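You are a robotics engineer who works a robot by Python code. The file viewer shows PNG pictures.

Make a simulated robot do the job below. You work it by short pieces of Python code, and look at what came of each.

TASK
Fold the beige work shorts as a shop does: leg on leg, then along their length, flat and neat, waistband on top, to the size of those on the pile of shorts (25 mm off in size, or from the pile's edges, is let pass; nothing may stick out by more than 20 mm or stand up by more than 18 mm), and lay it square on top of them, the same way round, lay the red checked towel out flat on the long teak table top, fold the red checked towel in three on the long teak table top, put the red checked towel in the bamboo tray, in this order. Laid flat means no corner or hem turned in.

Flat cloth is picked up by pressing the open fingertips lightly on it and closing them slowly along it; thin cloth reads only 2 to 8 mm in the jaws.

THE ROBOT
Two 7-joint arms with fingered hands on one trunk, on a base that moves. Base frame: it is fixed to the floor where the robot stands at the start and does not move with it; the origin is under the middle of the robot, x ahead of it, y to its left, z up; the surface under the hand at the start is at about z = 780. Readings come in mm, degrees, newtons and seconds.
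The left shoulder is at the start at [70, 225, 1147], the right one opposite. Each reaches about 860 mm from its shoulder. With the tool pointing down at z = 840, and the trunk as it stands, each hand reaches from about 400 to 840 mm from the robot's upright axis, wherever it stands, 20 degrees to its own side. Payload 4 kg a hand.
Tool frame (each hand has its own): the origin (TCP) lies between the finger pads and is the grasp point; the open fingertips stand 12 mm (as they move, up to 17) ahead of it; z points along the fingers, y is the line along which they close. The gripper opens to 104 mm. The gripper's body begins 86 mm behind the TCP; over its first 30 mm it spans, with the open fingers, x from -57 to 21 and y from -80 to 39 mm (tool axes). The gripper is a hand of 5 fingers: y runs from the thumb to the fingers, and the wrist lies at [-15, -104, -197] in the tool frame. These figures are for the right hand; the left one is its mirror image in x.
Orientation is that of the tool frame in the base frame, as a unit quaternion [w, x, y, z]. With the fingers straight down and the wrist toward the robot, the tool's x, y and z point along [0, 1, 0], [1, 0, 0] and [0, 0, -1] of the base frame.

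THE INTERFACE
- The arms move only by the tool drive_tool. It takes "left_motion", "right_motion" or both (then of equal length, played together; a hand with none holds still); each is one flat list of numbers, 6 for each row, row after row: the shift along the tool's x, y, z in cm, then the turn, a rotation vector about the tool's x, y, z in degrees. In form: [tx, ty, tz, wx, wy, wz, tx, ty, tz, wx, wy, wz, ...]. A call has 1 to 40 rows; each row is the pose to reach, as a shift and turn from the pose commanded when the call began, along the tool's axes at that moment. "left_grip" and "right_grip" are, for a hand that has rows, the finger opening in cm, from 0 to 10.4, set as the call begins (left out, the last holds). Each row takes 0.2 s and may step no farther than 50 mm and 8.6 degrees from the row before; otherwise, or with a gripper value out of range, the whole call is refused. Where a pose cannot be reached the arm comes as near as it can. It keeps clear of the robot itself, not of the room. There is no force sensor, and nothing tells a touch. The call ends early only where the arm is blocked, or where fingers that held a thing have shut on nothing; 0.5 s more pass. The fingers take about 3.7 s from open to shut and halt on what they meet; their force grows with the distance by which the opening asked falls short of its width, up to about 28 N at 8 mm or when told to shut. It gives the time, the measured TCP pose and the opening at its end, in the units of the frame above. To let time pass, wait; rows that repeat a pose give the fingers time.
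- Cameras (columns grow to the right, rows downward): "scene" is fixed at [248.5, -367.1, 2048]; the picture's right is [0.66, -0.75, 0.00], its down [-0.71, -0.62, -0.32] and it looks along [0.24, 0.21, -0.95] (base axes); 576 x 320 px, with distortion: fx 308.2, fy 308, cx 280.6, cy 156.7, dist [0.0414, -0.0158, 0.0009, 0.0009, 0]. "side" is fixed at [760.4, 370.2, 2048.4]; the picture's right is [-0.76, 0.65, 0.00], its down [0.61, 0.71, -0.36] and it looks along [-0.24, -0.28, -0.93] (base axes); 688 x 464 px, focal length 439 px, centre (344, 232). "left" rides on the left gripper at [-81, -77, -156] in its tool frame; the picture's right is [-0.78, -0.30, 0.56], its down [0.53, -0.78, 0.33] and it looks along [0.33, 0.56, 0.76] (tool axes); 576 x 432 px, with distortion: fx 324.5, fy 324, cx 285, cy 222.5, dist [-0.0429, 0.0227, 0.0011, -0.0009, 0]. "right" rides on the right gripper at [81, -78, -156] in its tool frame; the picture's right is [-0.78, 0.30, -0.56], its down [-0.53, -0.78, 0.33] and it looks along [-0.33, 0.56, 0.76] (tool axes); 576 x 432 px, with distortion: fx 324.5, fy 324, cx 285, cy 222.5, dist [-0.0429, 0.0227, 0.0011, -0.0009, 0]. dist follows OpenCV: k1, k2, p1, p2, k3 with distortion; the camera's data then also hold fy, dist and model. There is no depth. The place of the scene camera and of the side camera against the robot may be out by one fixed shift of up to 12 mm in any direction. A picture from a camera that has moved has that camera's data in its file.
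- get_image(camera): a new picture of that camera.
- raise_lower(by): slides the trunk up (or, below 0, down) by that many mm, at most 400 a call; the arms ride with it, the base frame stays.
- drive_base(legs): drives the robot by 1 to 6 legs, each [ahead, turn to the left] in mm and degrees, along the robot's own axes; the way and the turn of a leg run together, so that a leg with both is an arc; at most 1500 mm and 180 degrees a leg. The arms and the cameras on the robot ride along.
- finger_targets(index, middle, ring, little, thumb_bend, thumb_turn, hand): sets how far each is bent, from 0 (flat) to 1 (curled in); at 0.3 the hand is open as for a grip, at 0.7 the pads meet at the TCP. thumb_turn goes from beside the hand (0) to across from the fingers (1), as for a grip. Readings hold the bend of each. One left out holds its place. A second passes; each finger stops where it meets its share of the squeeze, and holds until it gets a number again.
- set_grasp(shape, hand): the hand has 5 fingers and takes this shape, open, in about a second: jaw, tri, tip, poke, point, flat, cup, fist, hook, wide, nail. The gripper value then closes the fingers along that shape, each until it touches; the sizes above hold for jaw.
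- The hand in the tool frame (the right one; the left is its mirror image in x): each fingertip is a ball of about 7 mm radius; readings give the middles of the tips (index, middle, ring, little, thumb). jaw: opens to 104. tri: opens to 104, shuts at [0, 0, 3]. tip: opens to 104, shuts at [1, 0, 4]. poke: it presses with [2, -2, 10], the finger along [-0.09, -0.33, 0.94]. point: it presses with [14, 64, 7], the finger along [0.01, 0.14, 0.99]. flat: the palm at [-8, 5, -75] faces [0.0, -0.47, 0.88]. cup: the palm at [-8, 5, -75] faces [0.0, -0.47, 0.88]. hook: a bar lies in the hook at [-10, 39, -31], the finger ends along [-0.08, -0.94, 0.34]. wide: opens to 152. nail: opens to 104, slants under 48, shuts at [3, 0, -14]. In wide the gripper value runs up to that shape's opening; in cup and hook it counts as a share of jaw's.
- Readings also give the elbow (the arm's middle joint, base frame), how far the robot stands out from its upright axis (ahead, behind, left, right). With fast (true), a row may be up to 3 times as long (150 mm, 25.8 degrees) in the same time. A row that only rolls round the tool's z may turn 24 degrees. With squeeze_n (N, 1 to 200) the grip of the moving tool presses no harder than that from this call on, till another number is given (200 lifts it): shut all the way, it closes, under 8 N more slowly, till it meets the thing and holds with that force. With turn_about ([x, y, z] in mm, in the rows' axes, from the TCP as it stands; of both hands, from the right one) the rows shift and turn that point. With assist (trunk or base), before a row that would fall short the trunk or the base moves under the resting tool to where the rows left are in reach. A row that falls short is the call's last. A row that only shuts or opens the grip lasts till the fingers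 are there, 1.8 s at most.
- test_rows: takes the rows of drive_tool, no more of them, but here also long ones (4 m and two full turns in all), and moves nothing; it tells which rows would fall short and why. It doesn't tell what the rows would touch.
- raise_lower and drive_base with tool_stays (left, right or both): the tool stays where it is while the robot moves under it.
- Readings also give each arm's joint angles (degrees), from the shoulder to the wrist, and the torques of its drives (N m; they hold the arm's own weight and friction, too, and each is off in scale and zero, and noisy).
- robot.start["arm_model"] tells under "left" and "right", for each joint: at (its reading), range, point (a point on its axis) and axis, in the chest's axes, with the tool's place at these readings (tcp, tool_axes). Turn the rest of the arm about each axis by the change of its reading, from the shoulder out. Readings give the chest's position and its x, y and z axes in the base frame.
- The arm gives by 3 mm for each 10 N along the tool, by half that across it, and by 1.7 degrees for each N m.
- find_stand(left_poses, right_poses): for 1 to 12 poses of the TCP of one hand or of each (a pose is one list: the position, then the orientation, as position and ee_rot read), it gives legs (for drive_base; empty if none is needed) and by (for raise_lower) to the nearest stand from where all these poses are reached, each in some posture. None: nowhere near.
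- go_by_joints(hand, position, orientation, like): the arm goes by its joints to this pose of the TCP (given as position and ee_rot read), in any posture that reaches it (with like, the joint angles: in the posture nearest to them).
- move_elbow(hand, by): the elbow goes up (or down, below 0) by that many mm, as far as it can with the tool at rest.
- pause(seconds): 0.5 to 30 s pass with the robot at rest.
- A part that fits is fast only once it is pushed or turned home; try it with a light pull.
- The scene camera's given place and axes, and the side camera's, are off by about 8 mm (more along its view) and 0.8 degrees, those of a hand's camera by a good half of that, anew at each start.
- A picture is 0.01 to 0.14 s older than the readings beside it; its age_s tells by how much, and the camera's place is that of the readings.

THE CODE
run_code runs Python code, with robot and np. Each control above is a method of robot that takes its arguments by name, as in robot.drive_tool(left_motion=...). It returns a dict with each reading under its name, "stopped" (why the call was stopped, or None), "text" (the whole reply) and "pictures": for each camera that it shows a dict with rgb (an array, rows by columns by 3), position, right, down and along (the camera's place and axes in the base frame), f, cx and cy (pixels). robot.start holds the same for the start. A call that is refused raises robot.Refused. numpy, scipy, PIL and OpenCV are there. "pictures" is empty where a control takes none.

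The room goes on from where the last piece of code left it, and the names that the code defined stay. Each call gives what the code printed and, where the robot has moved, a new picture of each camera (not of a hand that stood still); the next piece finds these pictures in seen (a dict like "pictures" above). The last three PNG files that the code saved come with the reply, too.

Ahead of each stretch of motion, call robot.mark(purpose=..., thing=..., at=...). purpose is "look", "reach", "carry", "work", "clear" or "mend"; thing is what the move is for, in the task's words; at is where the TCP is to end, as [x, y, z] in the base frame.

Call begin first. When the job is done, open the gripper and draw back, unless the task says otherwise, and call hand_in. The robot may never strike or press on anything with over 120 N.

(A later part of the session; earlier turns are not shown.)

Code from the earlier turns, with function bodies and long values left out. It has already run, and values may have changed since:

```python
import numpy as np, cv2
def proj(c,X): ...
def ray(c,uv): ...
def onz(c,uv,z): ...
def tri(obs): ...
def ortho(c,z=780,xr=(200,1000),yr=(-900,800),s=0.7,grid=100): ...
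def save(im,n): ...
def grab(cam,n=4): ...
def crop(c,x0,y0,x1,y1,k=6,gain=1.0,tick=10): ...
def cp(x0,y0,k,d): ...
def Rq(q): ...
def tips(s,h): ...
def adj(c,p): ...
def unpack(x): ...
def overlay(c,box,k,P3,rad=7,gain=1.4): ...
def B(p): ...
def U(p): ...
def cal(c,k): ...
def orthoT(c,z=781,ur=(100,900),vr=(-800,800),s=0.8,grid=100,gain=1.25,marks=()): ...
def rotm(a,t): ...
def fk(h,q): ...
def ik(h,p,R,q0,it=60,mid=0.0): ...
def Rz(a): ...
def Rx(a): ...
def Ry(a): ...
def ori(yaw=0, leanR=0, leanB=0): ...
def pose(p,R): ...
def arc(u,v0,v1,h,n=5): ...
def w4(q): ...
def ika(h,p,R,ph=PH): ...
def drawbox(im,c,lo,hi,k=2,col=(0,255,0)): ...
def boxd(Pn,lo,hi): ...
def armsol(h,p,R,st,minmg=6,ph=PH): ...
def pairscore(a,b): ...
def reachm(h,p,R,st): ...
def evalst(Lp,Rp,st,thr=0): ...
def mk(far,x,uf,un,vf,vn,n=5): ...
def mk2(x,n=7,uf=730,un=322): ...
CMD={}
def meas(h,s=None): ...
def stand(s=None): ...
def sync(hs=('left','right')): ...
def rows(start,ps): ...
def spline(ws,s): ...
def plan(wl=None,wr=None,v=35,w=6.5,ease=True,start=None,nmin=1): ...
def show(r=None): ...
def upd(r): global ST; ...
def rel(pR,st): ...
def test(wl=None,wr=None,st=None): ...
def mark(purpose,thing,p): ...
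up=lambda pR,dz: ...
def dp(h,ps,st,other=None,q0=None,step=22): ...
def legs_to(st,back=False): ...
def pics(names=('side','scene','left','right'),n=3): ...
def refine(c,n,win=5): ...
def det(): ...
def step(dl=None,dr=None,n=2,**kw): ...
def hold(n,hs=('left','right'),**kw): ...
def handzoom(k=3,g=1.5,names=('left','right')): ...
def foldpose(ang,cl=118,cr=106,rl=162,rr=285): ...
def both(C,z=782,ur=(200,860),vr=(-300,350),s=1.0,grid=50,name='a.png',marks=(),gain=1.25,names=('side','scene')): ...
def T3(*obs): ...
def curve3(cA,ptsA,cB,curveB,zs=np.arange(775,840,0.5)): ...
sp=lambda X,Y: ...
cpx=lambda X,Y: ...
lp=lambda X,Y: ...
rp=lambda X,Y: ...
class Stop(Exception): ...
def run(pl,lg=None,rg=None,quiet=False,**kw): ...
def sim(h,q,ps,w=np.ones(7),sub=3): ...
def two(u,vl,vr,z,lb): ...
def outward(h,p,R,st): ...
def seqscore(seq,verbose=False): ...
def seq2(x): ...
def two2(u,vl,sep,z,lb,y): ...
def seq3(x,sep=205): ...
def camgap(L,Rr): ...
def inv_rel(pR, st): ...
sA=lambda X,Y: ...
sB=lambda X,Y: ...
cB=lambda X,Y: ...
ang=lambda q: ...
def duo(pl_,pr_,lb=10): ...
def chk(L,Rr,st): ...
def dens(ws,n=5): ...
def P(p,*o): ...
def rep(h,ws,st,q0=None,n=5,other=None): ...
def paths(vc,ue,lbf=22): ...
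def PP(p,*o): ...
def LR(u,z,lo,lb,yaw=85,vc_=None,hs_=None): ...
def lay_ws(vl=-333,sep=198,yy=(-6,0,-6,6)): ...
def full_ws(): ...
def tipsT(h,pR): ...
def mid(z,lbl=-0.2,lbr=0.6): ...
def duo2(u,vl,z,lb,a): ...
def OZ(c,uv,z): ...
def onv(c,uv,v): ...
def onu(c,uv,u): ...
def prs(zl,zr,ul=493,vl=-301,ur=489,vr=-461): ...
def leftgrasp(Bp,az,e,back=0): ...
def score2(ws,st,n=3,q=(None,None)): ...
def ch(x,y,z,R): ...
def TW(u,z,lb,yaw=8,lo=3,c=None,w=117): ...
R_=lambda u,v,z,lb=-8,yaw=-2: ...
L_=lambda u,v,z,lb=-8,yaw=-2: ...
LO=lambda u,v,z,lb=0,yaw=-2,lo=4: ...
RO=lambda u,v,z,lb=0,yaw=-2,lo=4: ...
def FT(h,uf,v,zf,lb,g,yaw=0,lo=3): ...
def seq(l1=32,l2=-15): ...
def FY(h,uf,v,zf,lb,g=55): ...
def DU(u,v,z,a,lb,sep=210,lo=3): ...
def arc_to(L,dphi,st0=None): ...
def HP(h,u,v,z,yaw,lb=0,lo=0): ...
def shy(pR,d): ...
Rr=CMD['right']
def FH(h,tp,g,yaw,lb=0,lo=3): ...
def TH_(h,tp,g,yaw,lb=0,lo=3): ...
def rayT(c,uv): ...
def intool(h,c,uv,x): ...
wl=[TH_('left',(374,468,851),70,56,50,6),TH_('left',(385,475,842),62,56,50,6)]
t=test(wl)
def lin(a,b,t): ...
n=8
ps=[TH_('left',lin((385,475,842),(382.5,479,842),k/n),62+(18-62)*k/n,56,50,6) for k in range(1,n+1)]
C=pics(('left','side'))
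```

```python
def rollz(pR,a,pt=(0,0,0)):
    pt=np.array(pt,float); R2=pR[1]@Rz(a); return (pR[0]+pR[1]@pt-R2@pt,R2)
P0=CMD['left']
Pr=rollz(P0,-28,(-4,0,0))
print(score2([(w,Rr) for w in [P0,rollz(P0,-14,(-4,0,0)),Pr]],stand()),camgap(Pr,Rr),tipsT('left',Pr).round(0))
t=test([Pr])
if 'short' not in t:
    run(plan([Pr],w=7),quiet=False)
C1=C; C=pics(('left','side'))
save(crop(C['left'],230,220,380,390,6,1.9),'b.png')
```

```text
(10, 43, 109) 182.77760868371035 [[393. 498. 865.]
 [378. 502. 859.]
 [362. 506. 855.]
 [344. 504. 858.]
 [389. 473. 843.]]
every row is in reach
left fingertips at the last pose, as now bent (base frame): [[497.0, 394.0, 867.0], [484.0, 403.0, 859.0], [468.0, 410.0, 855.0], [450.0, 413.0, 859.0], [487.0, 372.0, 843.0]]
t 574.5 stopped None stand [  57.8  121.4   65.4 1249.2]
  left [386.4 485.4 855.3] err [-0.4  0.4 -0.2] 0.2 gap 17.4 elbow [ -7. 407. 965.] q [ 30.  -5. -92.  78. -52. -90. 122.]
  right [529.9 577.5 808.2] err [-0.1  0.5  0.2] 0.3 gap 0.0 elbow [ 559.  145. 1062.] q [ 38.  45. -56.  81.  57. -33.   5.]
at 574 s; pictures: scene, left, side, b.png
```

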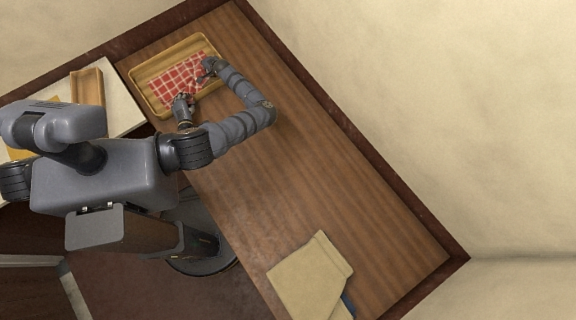

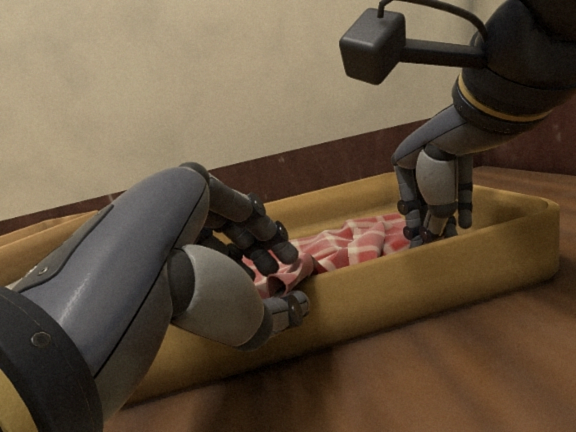

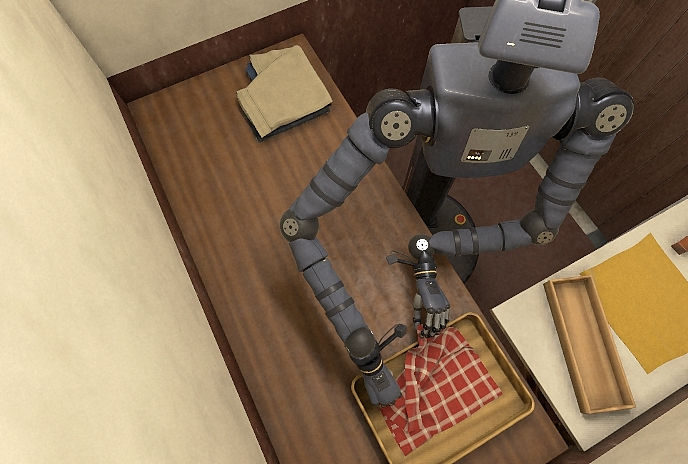

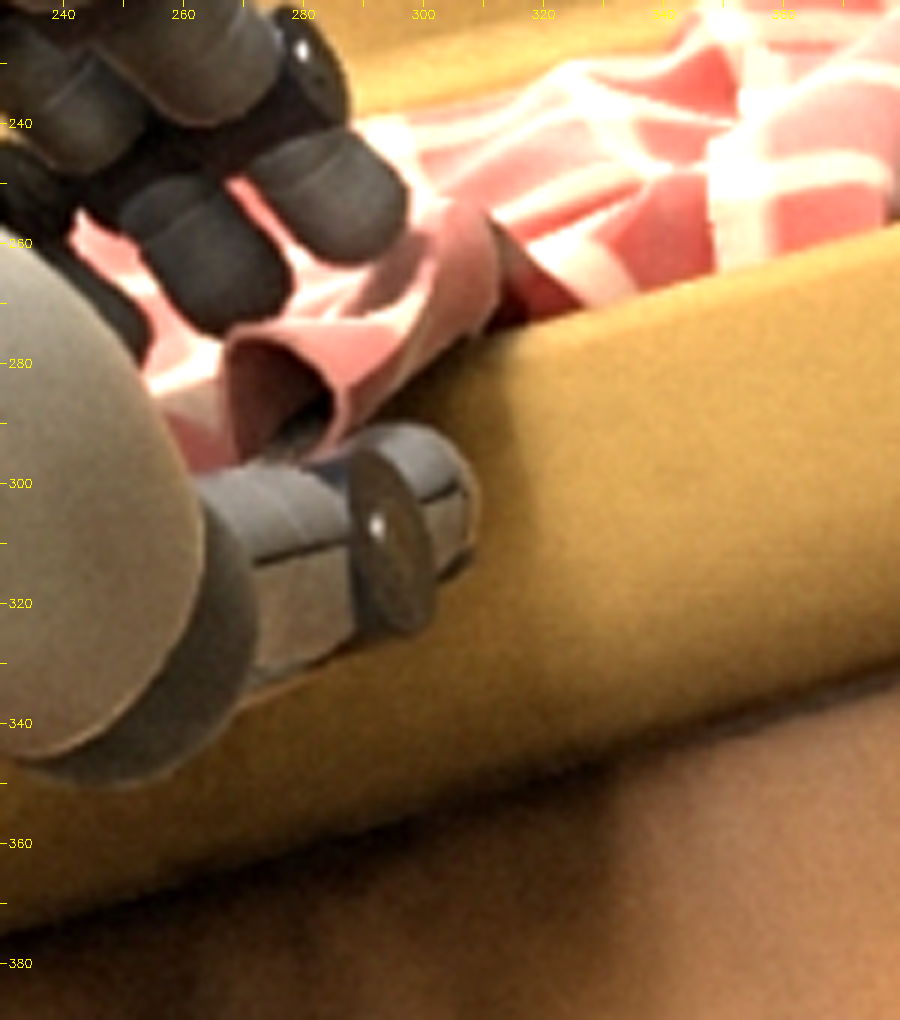

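```python
P0=CMD['left']
ps=[shy(P0,-8.5*k/4) for k in range(1,5)]; ps=[(p+P0[1]@np.array([1.5*(i+1)/4,0,0]),R) for i,(p,R) in enumerate(ps)]
run({'left':ps+[ps[-1]]*2},lg=0,quiet=True)
C=pics(('left',))
save(crop(C['left'],230,220,380,390,5,1.9),'a.png')
wl=[HP('left',378,492,878,55,44,4),HP('left',350,525,915,42,33,2)]
print(score2([(w,Rr) for w in [CMD['left']]+wl],stand()))
t=test(wl)
if 'short' not in t:
    mark('mend','red checked towel',wl[-1][0])
    run(plan(wl,v=14,w=5.5))
C1=C; C=pics()
save(crop(C['left'],190,130,490,432,3,1.6),'b.png')
save(crop(C['side'],370,305,510,464,6,1.2),'c.png')
```

```text
(8, 41, 106)
every row is in reach
left fingertips at the last pose, as now bent (base frame): [[469.0, 428.0, 914.0], [461.0, 443.0, 913.0], [448.0, 456.0, 915.0], [437.0, 467.0, 926.0], [458.0, 429.0, 908.0]]
t 578.7 stopped None stand [  57.6  121.3   65.4 1249.3]
  left [349.4 525.1 915.5] err [-0.6  0.1  0.5] 0.2 gap 0.0 elbow [ -94.  535. 1041.] q [ 50.  18. -92. 109. -20. -68.  84.]
  right [529.9 577.4 808.3] err [-0.1  0.4  0.3] 0.3 gap 0.0 elbow [ 559.  145. 1062.] q [ 38.  45. -56.  81.  57. -33.   5.]
at 579 s; pictures: scene, left, side, a.png, b.png, c.png
```

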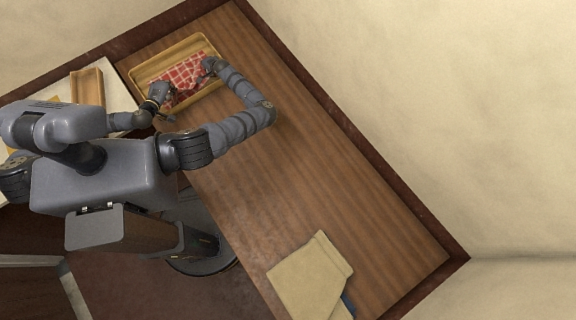

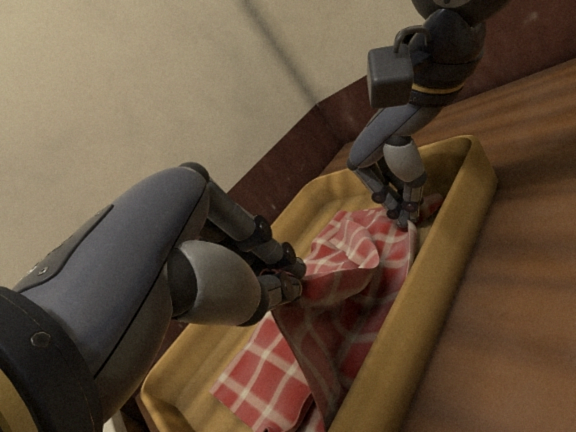

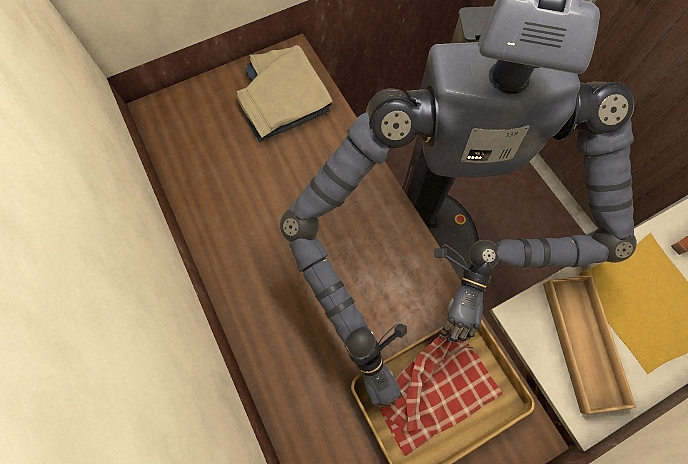

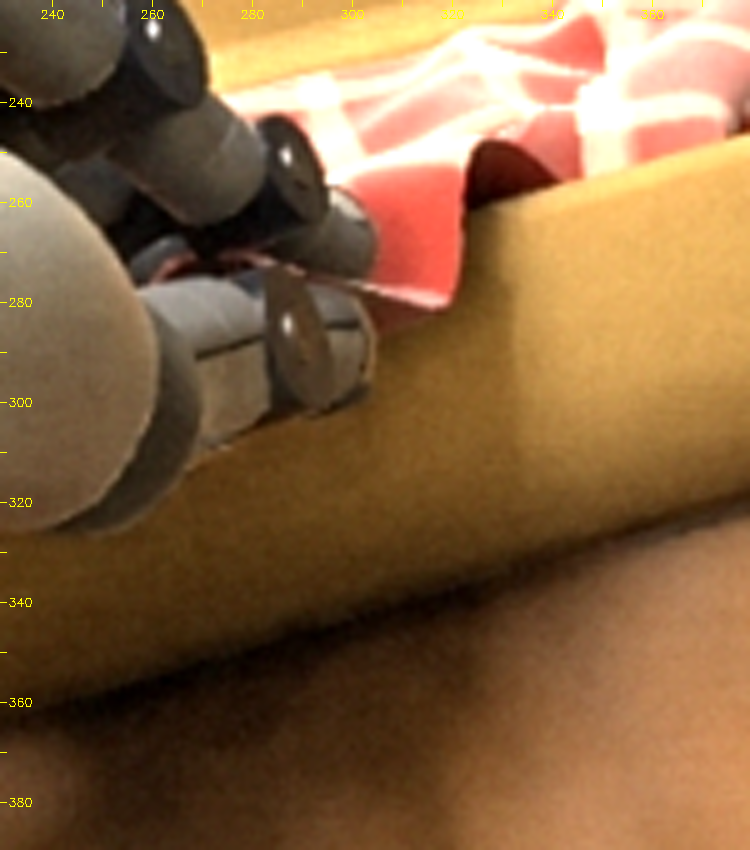

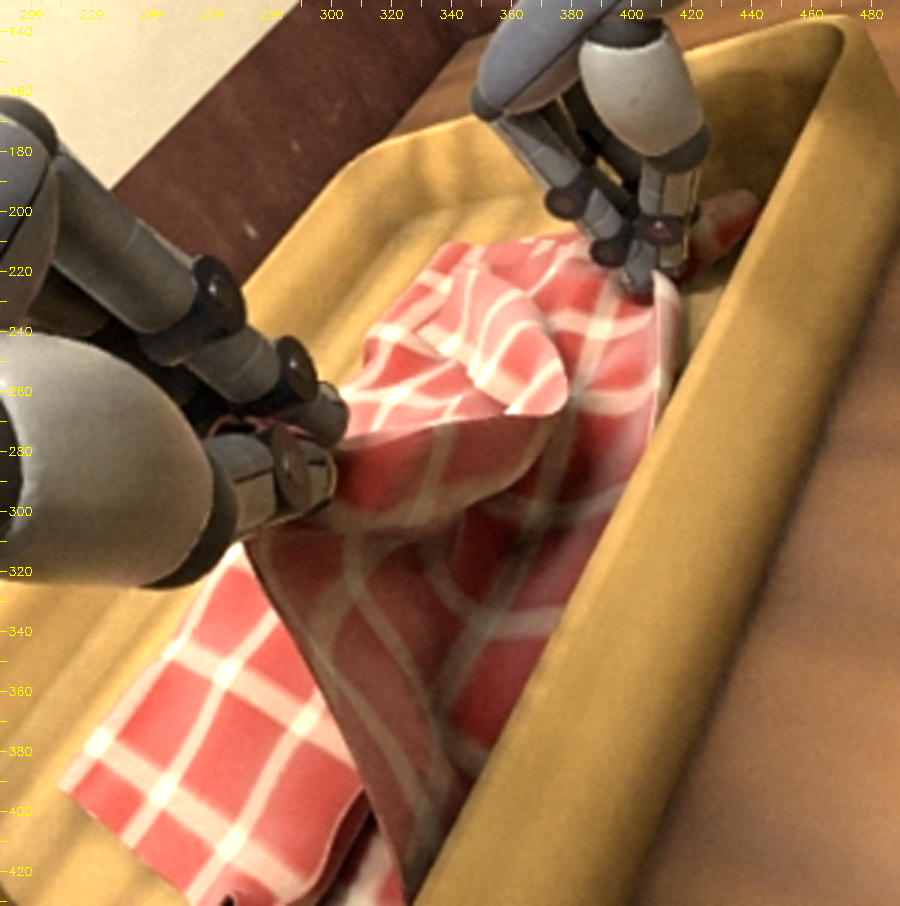

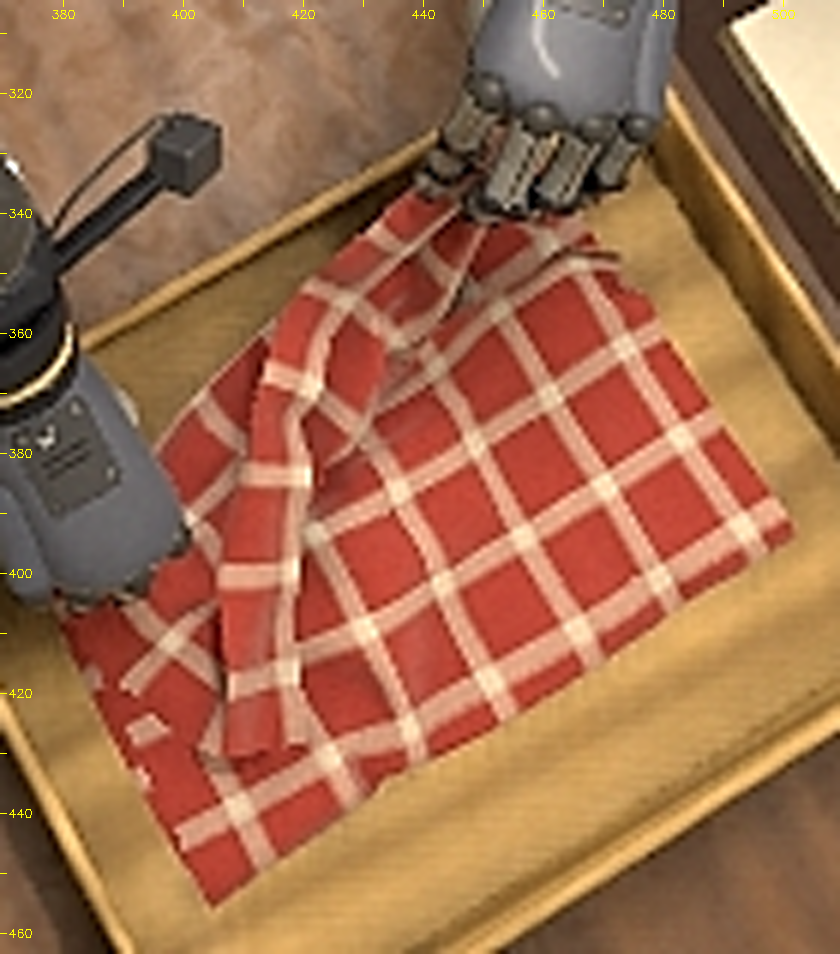

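```python
wl=[HP('left',314,575,917,28,27,0),HP('left',295,635,890,16,23,0),HP('left',289,680,845,10,21,0)]
print(score2([(w,Rr) for w in [CMD['left']]+wl],stand()))
t=test(wl)
if 'short' not in t:
    mark('mend','red checked towel',wl[-1][0])
    run(plan(wl,v=17,w=5))
C1=C; C=pics()
both(C,z=795,ur=(180,680),vr=(420,820),s=1.5,name='a.png')
save(np.hstack([np.clip(C['left']['rgb']*1.4,0,255).astype(np.uint8),np.clip(C['right']['rgb']*1.2,0,255).astype(np.uint8)]),'b.png')
save(crop(C['side'],370,305,520,464,6,1.2),'c.png')
```

```text
(68, 72, 109)
every row is in reach
left fingertips at the last pose, as now bent (base frame): [[443.0, 588.0, 842.0], [443.0, 607.0, 842.0], [439.0, 624.0, 845.0], [438.0, 639.0, 857.0], [434.0, 597.0, 841.0]]
t 581.9 stopped None stand [  57.7  121.3   65.4 1248.7]
  left [288.5 681.  845.2] err [-0.5  1.   0.2] 0.4 gap 0.0 elbow [-131.  597. 1161.] q [  74.   29. -113.   78.   16.    1.   65.]
  right [529.8 577.5 808.3] err [-0.2  0.5  0.3] 0.3 gap 0.0 elbow [ 559.  145. 1061.] q [ 38.  45. -56.  81.  57. -33.   5.]
at 582 s; pictures: scene, left, side, a.png, b.png, c.png
```

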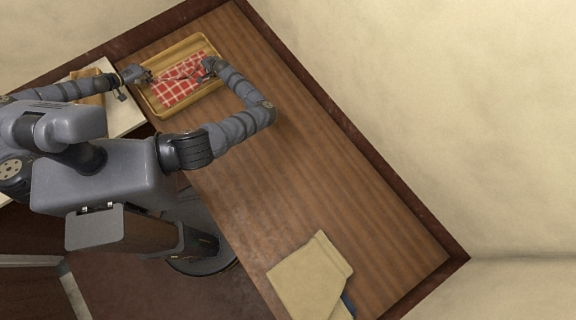

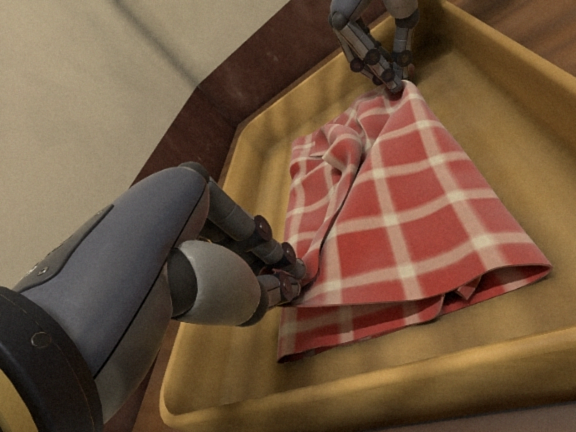

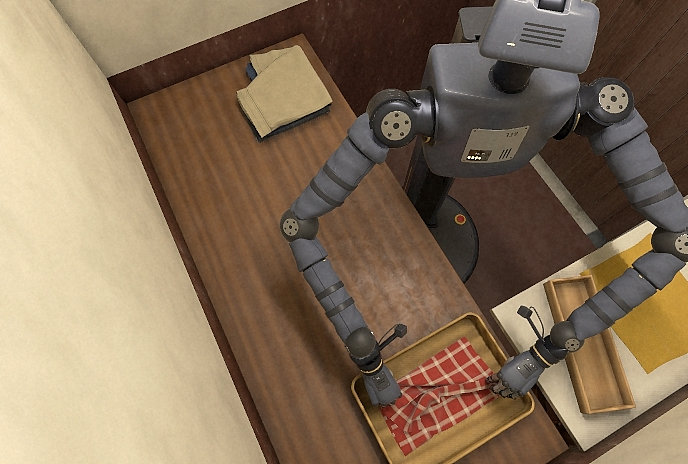

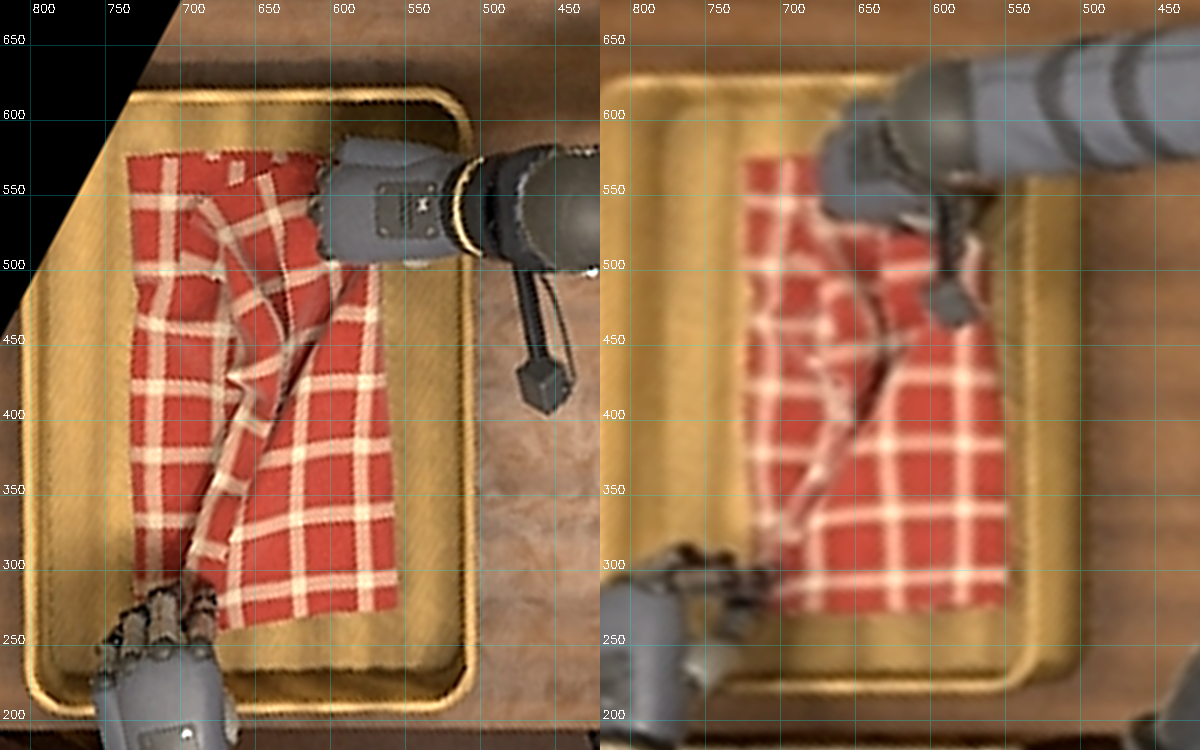

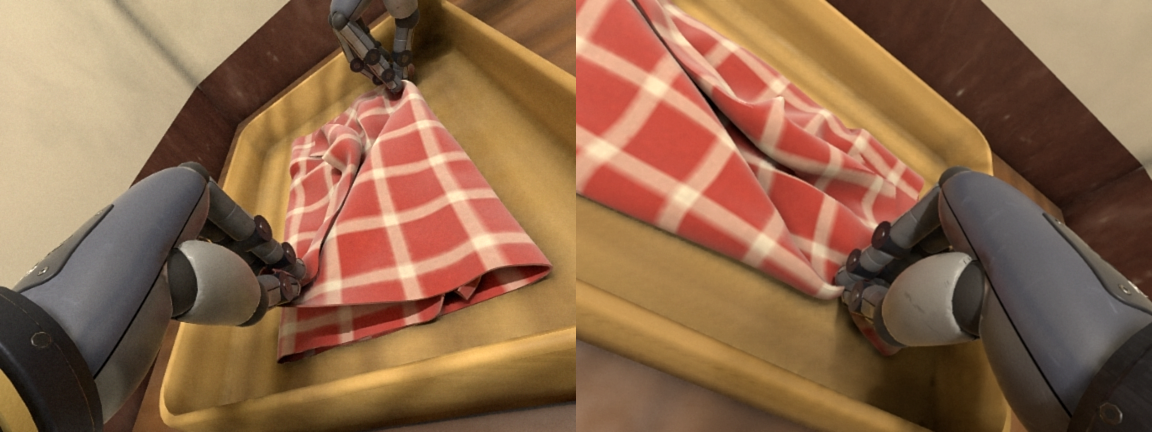

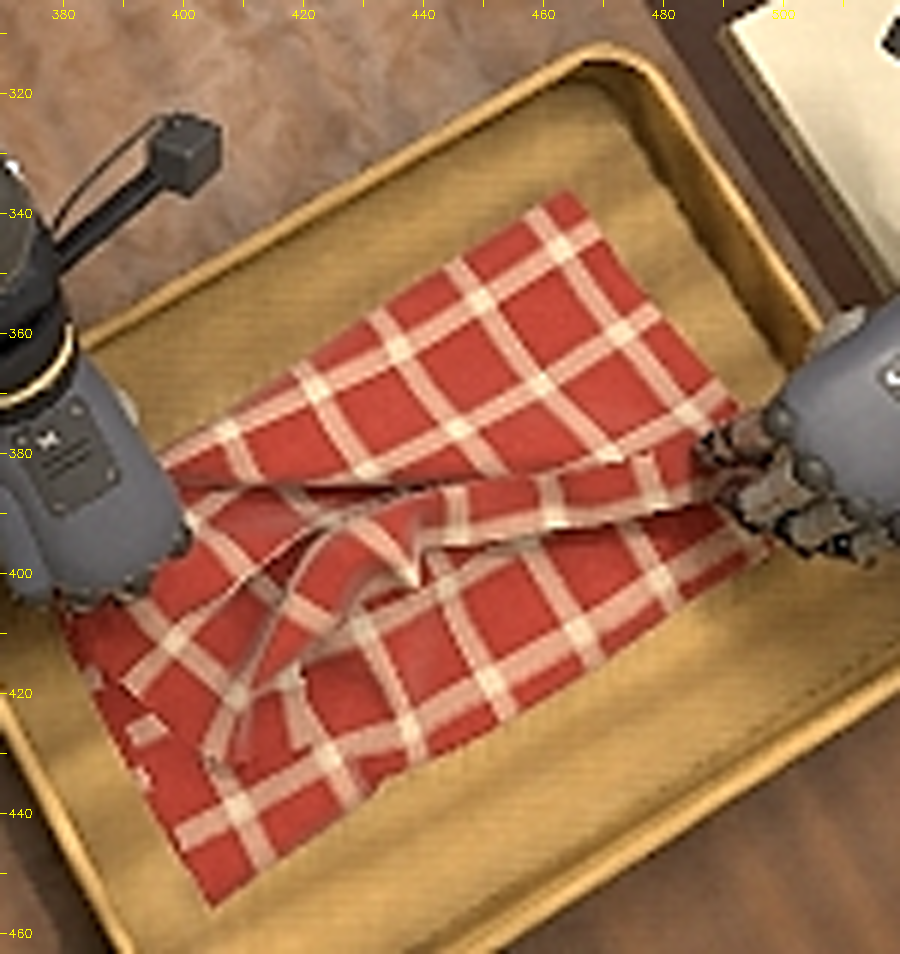

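```python
save(crop(C['right'],130,60,380,310,4,1.15),'a.png')
save(crop(C['left'],270,60,440,320,4,1.6),'b.png')
save(crop(C['side'],385,380,450,460,13,1.2),'c.png')
```

```text
at 582 s; pictures: a.png, b.png, c.png
```

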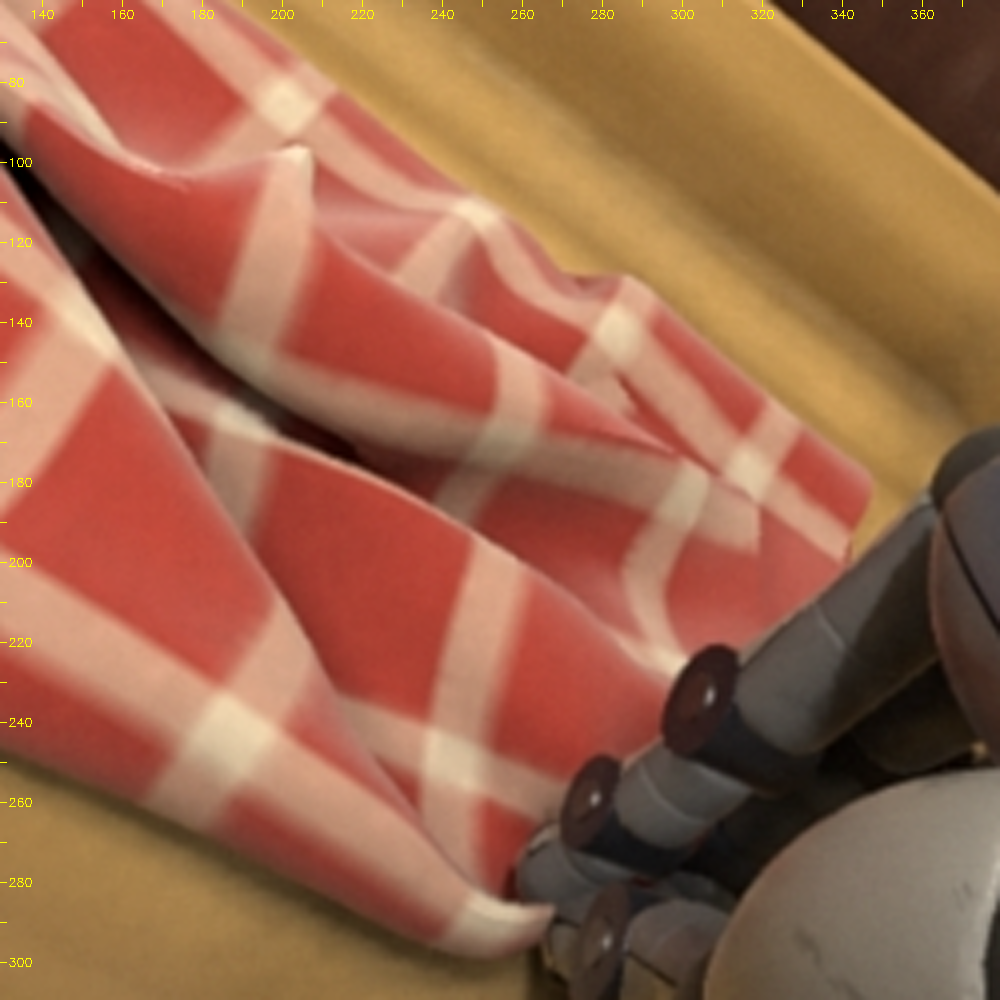

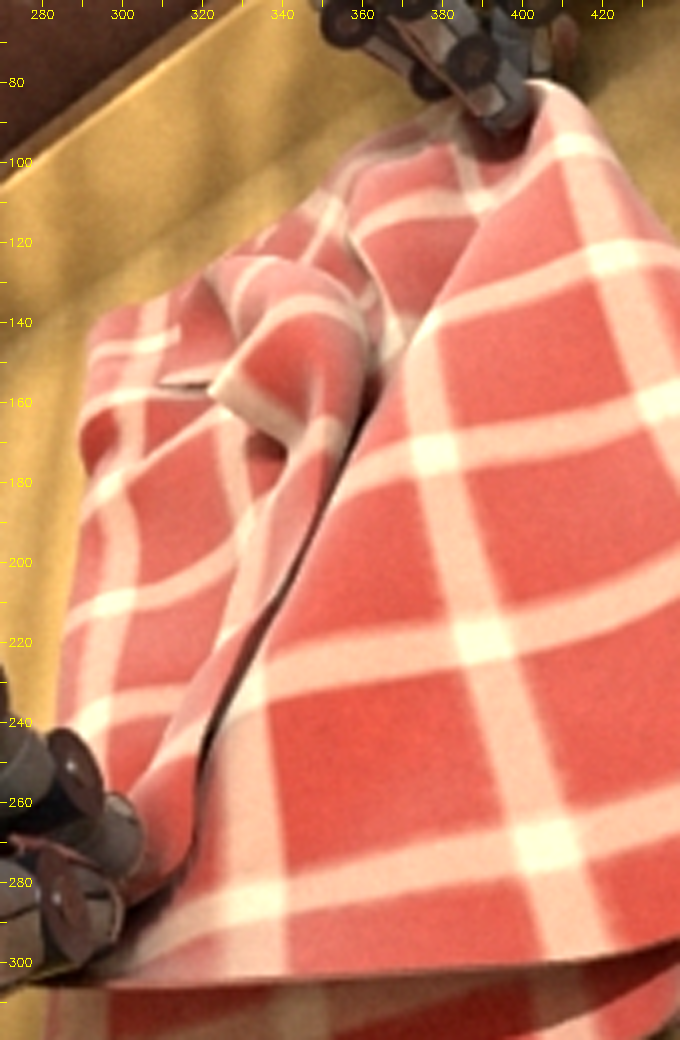

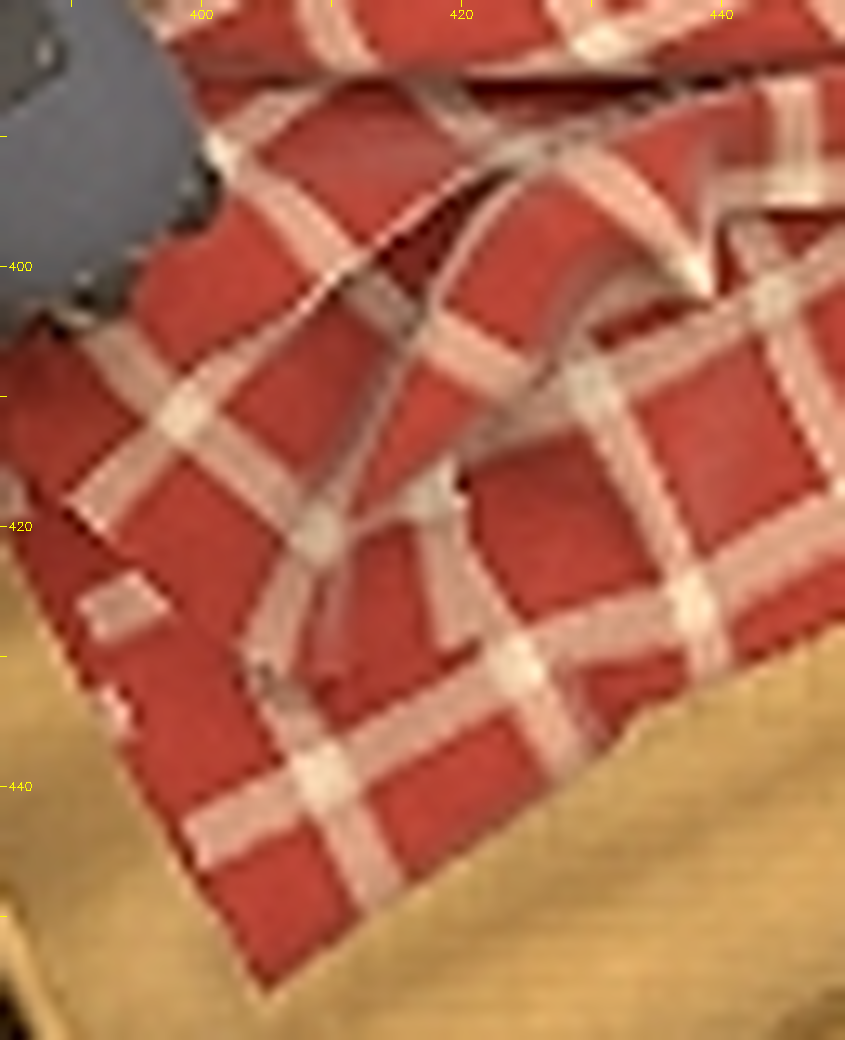

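```python
Lc=CMD['left']; P0=CMD['right']
print((P0[1]).round(2))
wr=[(P0[0]+[0,0,14],P0[1]),HP('right',524,610,852,90,10,-2),HP('right',512,668,850,90,16,-5)]
fin=[HP('right',510,692,808,90,18,-6),HP('right',535,720,808,80,20,-8),HP('right',570,725,808,70,20,-10)]
print(score2([(Lc,w) for w in [P0]+wr+fin],stand()),min(camgap(Lc,w) for w in wr+fin))
t=test(None,wr+fin)
if 'short' not in t:
    mark('clear','red checked towel',wr[-1][0])
    run({'right':[P0]*3},rg=20,quiet=True)
    run(plan(None,wr,v=18,w=5))
C1=C; C=pics()
both(C,z=795,ur=(180,680),vr=(420,820),s=1.5,name='a.png')
save(crop(C['right'],120,120,420,420,3,1.3),'b.png')
save(crop(C['left'],260,40,576,380,3,1.5),'c.png')
```

```text
[[-1.   0.  -0.1]
 [-0.   1.   0.1]
 [ 0.1  0.1 -1. ]]
(93, 70, 31) 239.29410383579105
every row is in reach
right fingertips at the last pose, as now bent (base frame): [[718.0, 582.0, 804.0], [732.0, 570.0, 806.0], [742.0, 559.0, 811.0], [752.0, 548.0, 826.0], [720.0, 572.0, 805.0]]
t 585.4 stopped None stand [  57.9  121.6   65.4 1248.7]
  left [288.6 681.  845.1] err [-0.4  1.   0.1] 0.4 gap 0.0 elbow [-131.  597. 1161.] q [  74.   29. -113.   78.   16.    0.   65.]
  right [511.9 668.7 849.6] err [-0.1  0.7 -0.4] 0.1 gap 19.9 elbow [ 527.  206. 1046.] q [ 43.  33. -53.  75.  36. -34.  14.]
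at 585 s; pictures: scene, right, side, a.png, b.png, c.png
```

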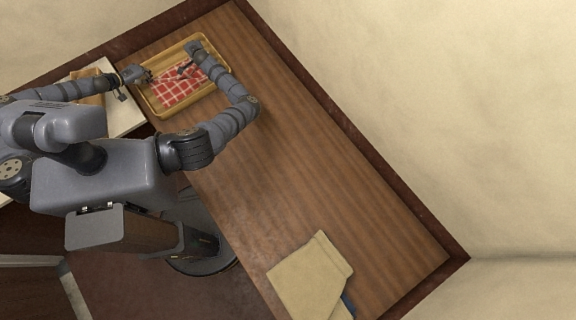

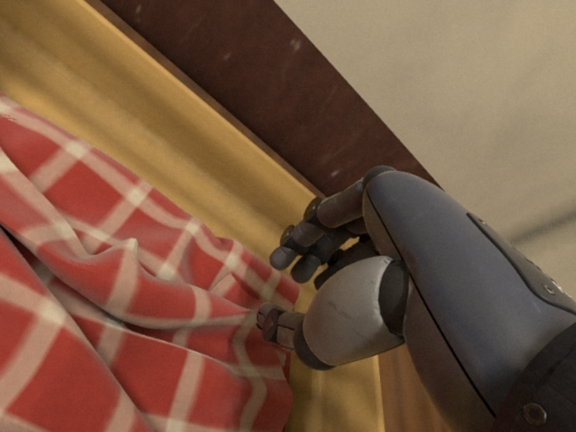

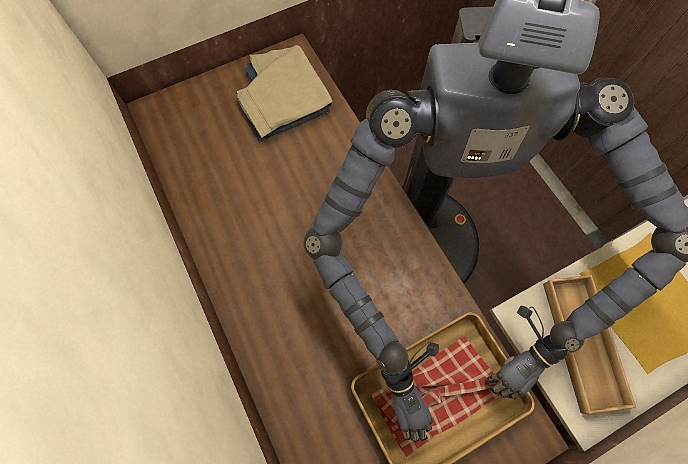

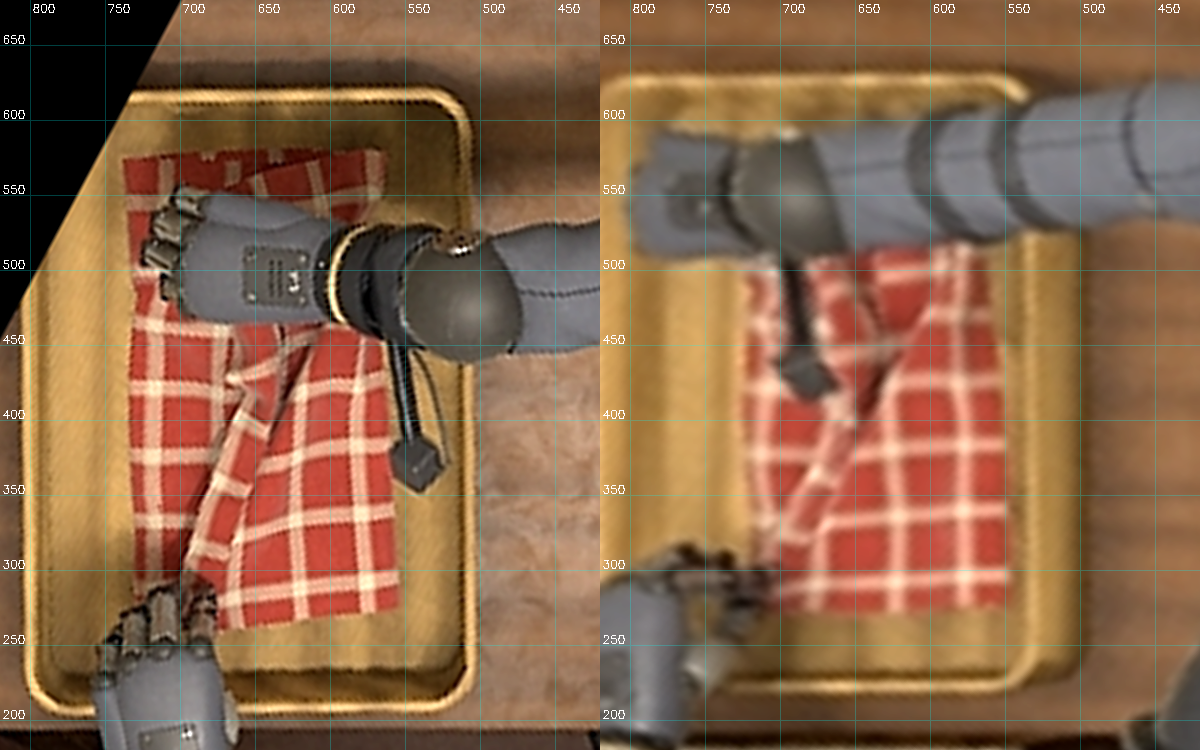

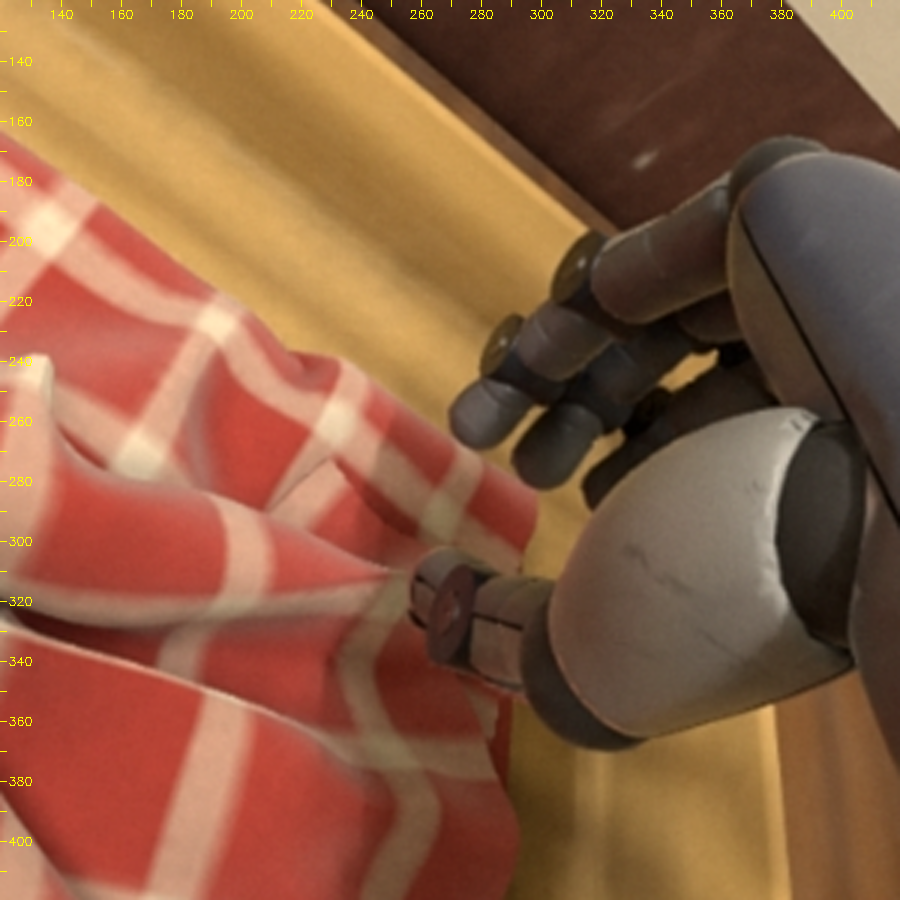

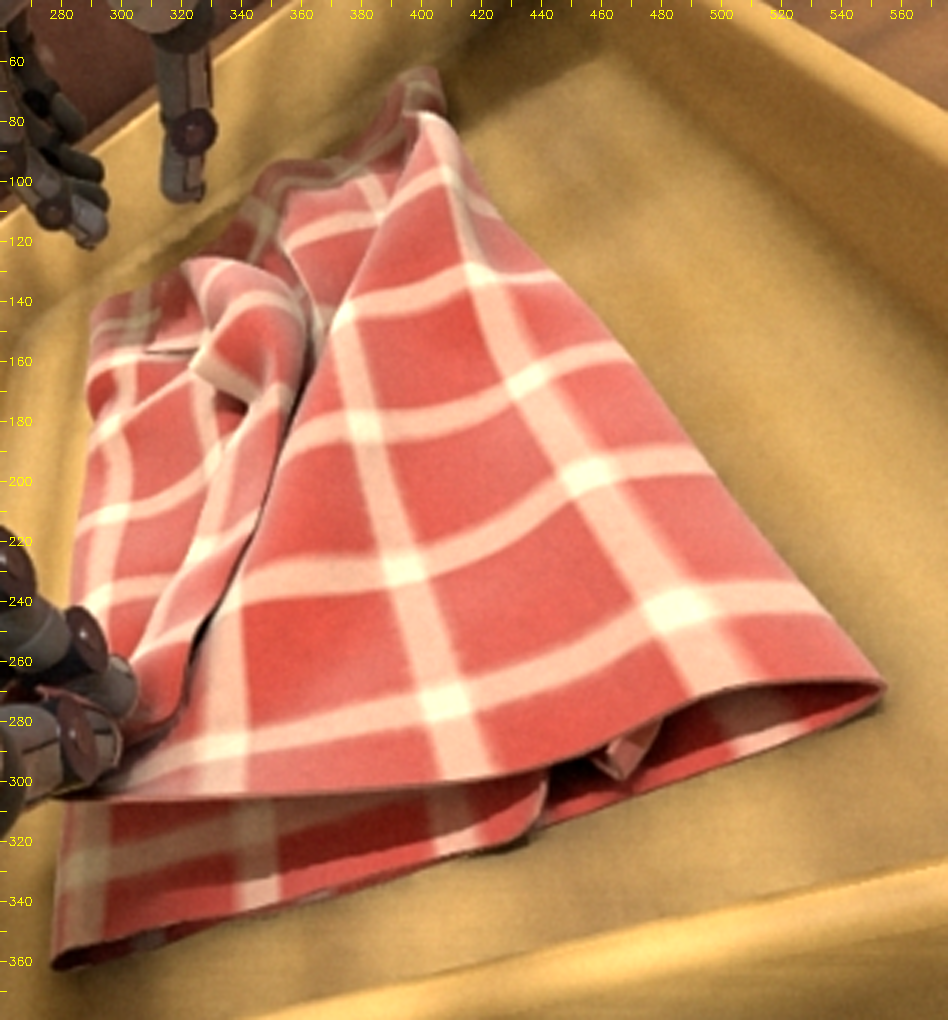

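```python
for nm,a,b in [('corner',(231,272),(284,153)),('in1',(232,261),(284,144)),('in2',(267,292),(317,178)),('ridge end',(251,312),(302,179)),('ridge2',(197,287),(255,147)),('x2',(201,319),(257,170)),('in0',(192,226),(248,112)),('farR',(298,290),(347,181)),('kink',(133,239),(204,97)),('t1',(248,369),(296,226))]:
    print(nm,end=' '); T3((C['right'],a),(C1['right'],b))
save(crop(C['right'],170,220,310,360,7,1.5),'b.png')
print(tipsT('right',meas('right')).round(0))
```

```text
corner [504.3 705.  790.4] [0.2, 0.2]
in1 [500.8 712.1 793.2] [0.0, 0.0]
in2 [545.1 713.6 782.8] [0.0, 0.0]
ridge end [522.3 675.1 801.9] [0.3, 0.3]
ridge2 [477.1 666.8 807.8] [0.5, 0.5]
x2 [486.5 650.1 806. ] [0.3, 0.3]
in0 [461.3 718.6 793.9] [0.2, 0.2]
farR [575.1 730.8 787.8] [0.3, 0.3]
kink [430.6 665.2 819. ] [1.0, 1.0]
t1 [537.  644.1 787.1] [1.5, 1.5]
[[506. 687. 850.]
 [523. 686. 852.]
 [540. 686. 857.]
 [553. 684. 870.]
 [512. 652. 842.]]
at 585 s; pictures: b.png
```

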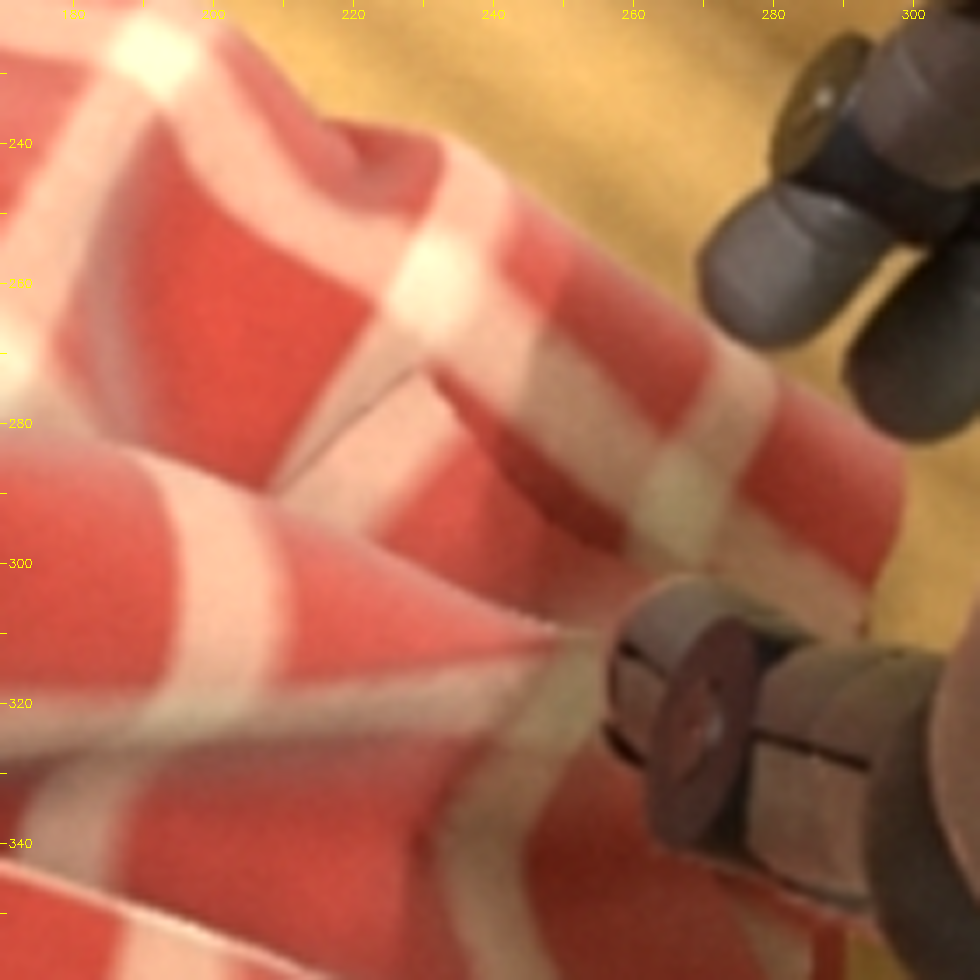

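```python
def hp_pts(h,pR,g):
    s=1 if h=='right' else -1
    P=np.array([[6*s,g/2+7,4],[-11*s,g/2+7,4],[-27*s,g/2+8,0],[-42*s,g/2+10,-13],[-48*s,g/2+22,-35],[-50*s,g/2+24,-60],[-50*s,20,-85],[0,-g/2-8,3],[0,-45,-65]],float)
    return P@pR[1].T+pR[0]
for yaw,lb,lo in [(70,20,-10),(55,20,-15),(45,20,-10),(35,20,-5),(30,25,0),(45,25,-20),(70,20,-25)]:
    w=TH_('right',(567,722,800),20,yaw,lb,lo); P=hp_pts('right',w,20)
    print(yaw,lb,lo,round(reachm('right',*w,stand())),round(camgap(Lc,w)),P[[0,3,4,5]].round(0).tolist())
```

```text
70 20 -10 21 270 [[573.0, 756.0, 810.0], [613.0, 735.0, 835.0], [616.0, 738.0, 860.0], [611.0, 732.0, 884.0]]
55 20 -15 6 273 [[582.0, 753.0, 810.0], [612.0, 723.0, 838.0], [614.0, 726.0, 863.0], [607.0, 723.0, 887.0]]
45 20 -10 0 285 [[587.0, 750.0, 810.0], [614.0, 714.0, 835.0], [618.0, 715.0, 860.0], [612.0, 712.0, 884.0]]
35 20 -5 -5 297 [[591.0, 746.0, 811.0], [614.0, 706.0, 831.0], [619.0, 704.0, 857.0], [614.0, 701.0, 881.0]]
30 25 0 0 292 [[592.0, 743.0, 814.0], [612.0, 699.0, 831.0], [616.0, 695.0, 856.0], [610.0, 689.0, 879.0]]
45 25 -20 -16 286 [[587.0, 749.0, 812.0], [607.0, 714.0, 843.0], [606.0, 716.0, 868.0], [596.0, 715.0, 891.0]]
70 20 -25 12 261 [[574.0, 756.0, 809.0], [605.0, 734.0, 843.0], [602.0, 739.0, 869.0], [592.0, 736.0, 891.0]]
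at 585 s; pictures: none, as the robot has not moved
```

```python
a0=TH_('right',(509,692,818),20,98,20,-12); a1=TH_('right',(509.5,693,799.5),20,100,20,-14)
a2=TH_('right',(519,712,799.5),20,92,20,-17)
rest=[TH_('right',(542,724,799.5),20,82,20,-22),TH_('right',(567,723,799.5),20,73,20,-25)]
print(score2([(Lc,w) for w in [CMD['right'],a0,a1,a2]+rest],stand()))
t=test(None,[a0,a1,a2]+rest)
if 'short' not in t:
    mark('mend','red checked towel',rest[-1][0])
    run(plan(None,[a0,a1],v=12,w=4))
    C2=pics(('right',)); save(crop(C2['right'],170,200,340,370,5,1.5),'a.png')
    run(plan(None,[a2],v=5,w=3))
C1=C; C=pics()
save(crop(C['right'],170,200,340,370,5,1.5),'b.png')
save(crop(C['left'],260,40,440,260,4,1.6),'c.png')
print(tipsT('right',meas('right')).round(1))
```

```text
(93, 47, 14)
every row is in reach
right fingertips at the last pose, as now bent (base frame): [[731.0, 607.0, 808.0], [743.0, 596.0, 815.0], [753.0, 587.0, 825.0], [758.0, 579.0, 842.0], [718.0, 574.0, 799.0]]
t 587.1 stopped None stand [  57.8  121.8   65.4 1248.6]
  left [288.7 681.1 845. ] err [-0.3  1.1 -0. ] 0.4 gap 0.0 elbow [-131.  597. 1161.] q [  74.   29. -113.   78.   16.    0.   65.]
  right [505.5 709.1 808. ] err [-0.5  0.6 -0.4] 0.2 gap 19.9 elbow [ 501.  243. 1041.] q [ 45.  26. -60.  59.  37. -18.   2.]
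t 588.9 stopped None stand [  57.8  121.6   65.4 1248.7]
  left [288.6 681.  845.1] err [-0.4  1.   0.1] 0.4 gap 0.0 elbow [-131.  597. 1161.] q [  74.   29. -113.   78.   16.    0.   65.]
  right [516.3 728.1 807.6] err [-1.2  0.2 -0.8] 0.3 gap 19.9 elbow [ 461.  260. 1020.] q [ 42.  17. -46.  55.  13. -25.  12.]
[[510.7 746.5 808.1]
 [527.4 745.2 813. ]
 [542.9 744.  821.2]
 [552.8 740.3 836.6]
 [517.5 711.7 798.8]]
at 589 s; pictures: scene, right, side, a.png, b.png, c.png
```

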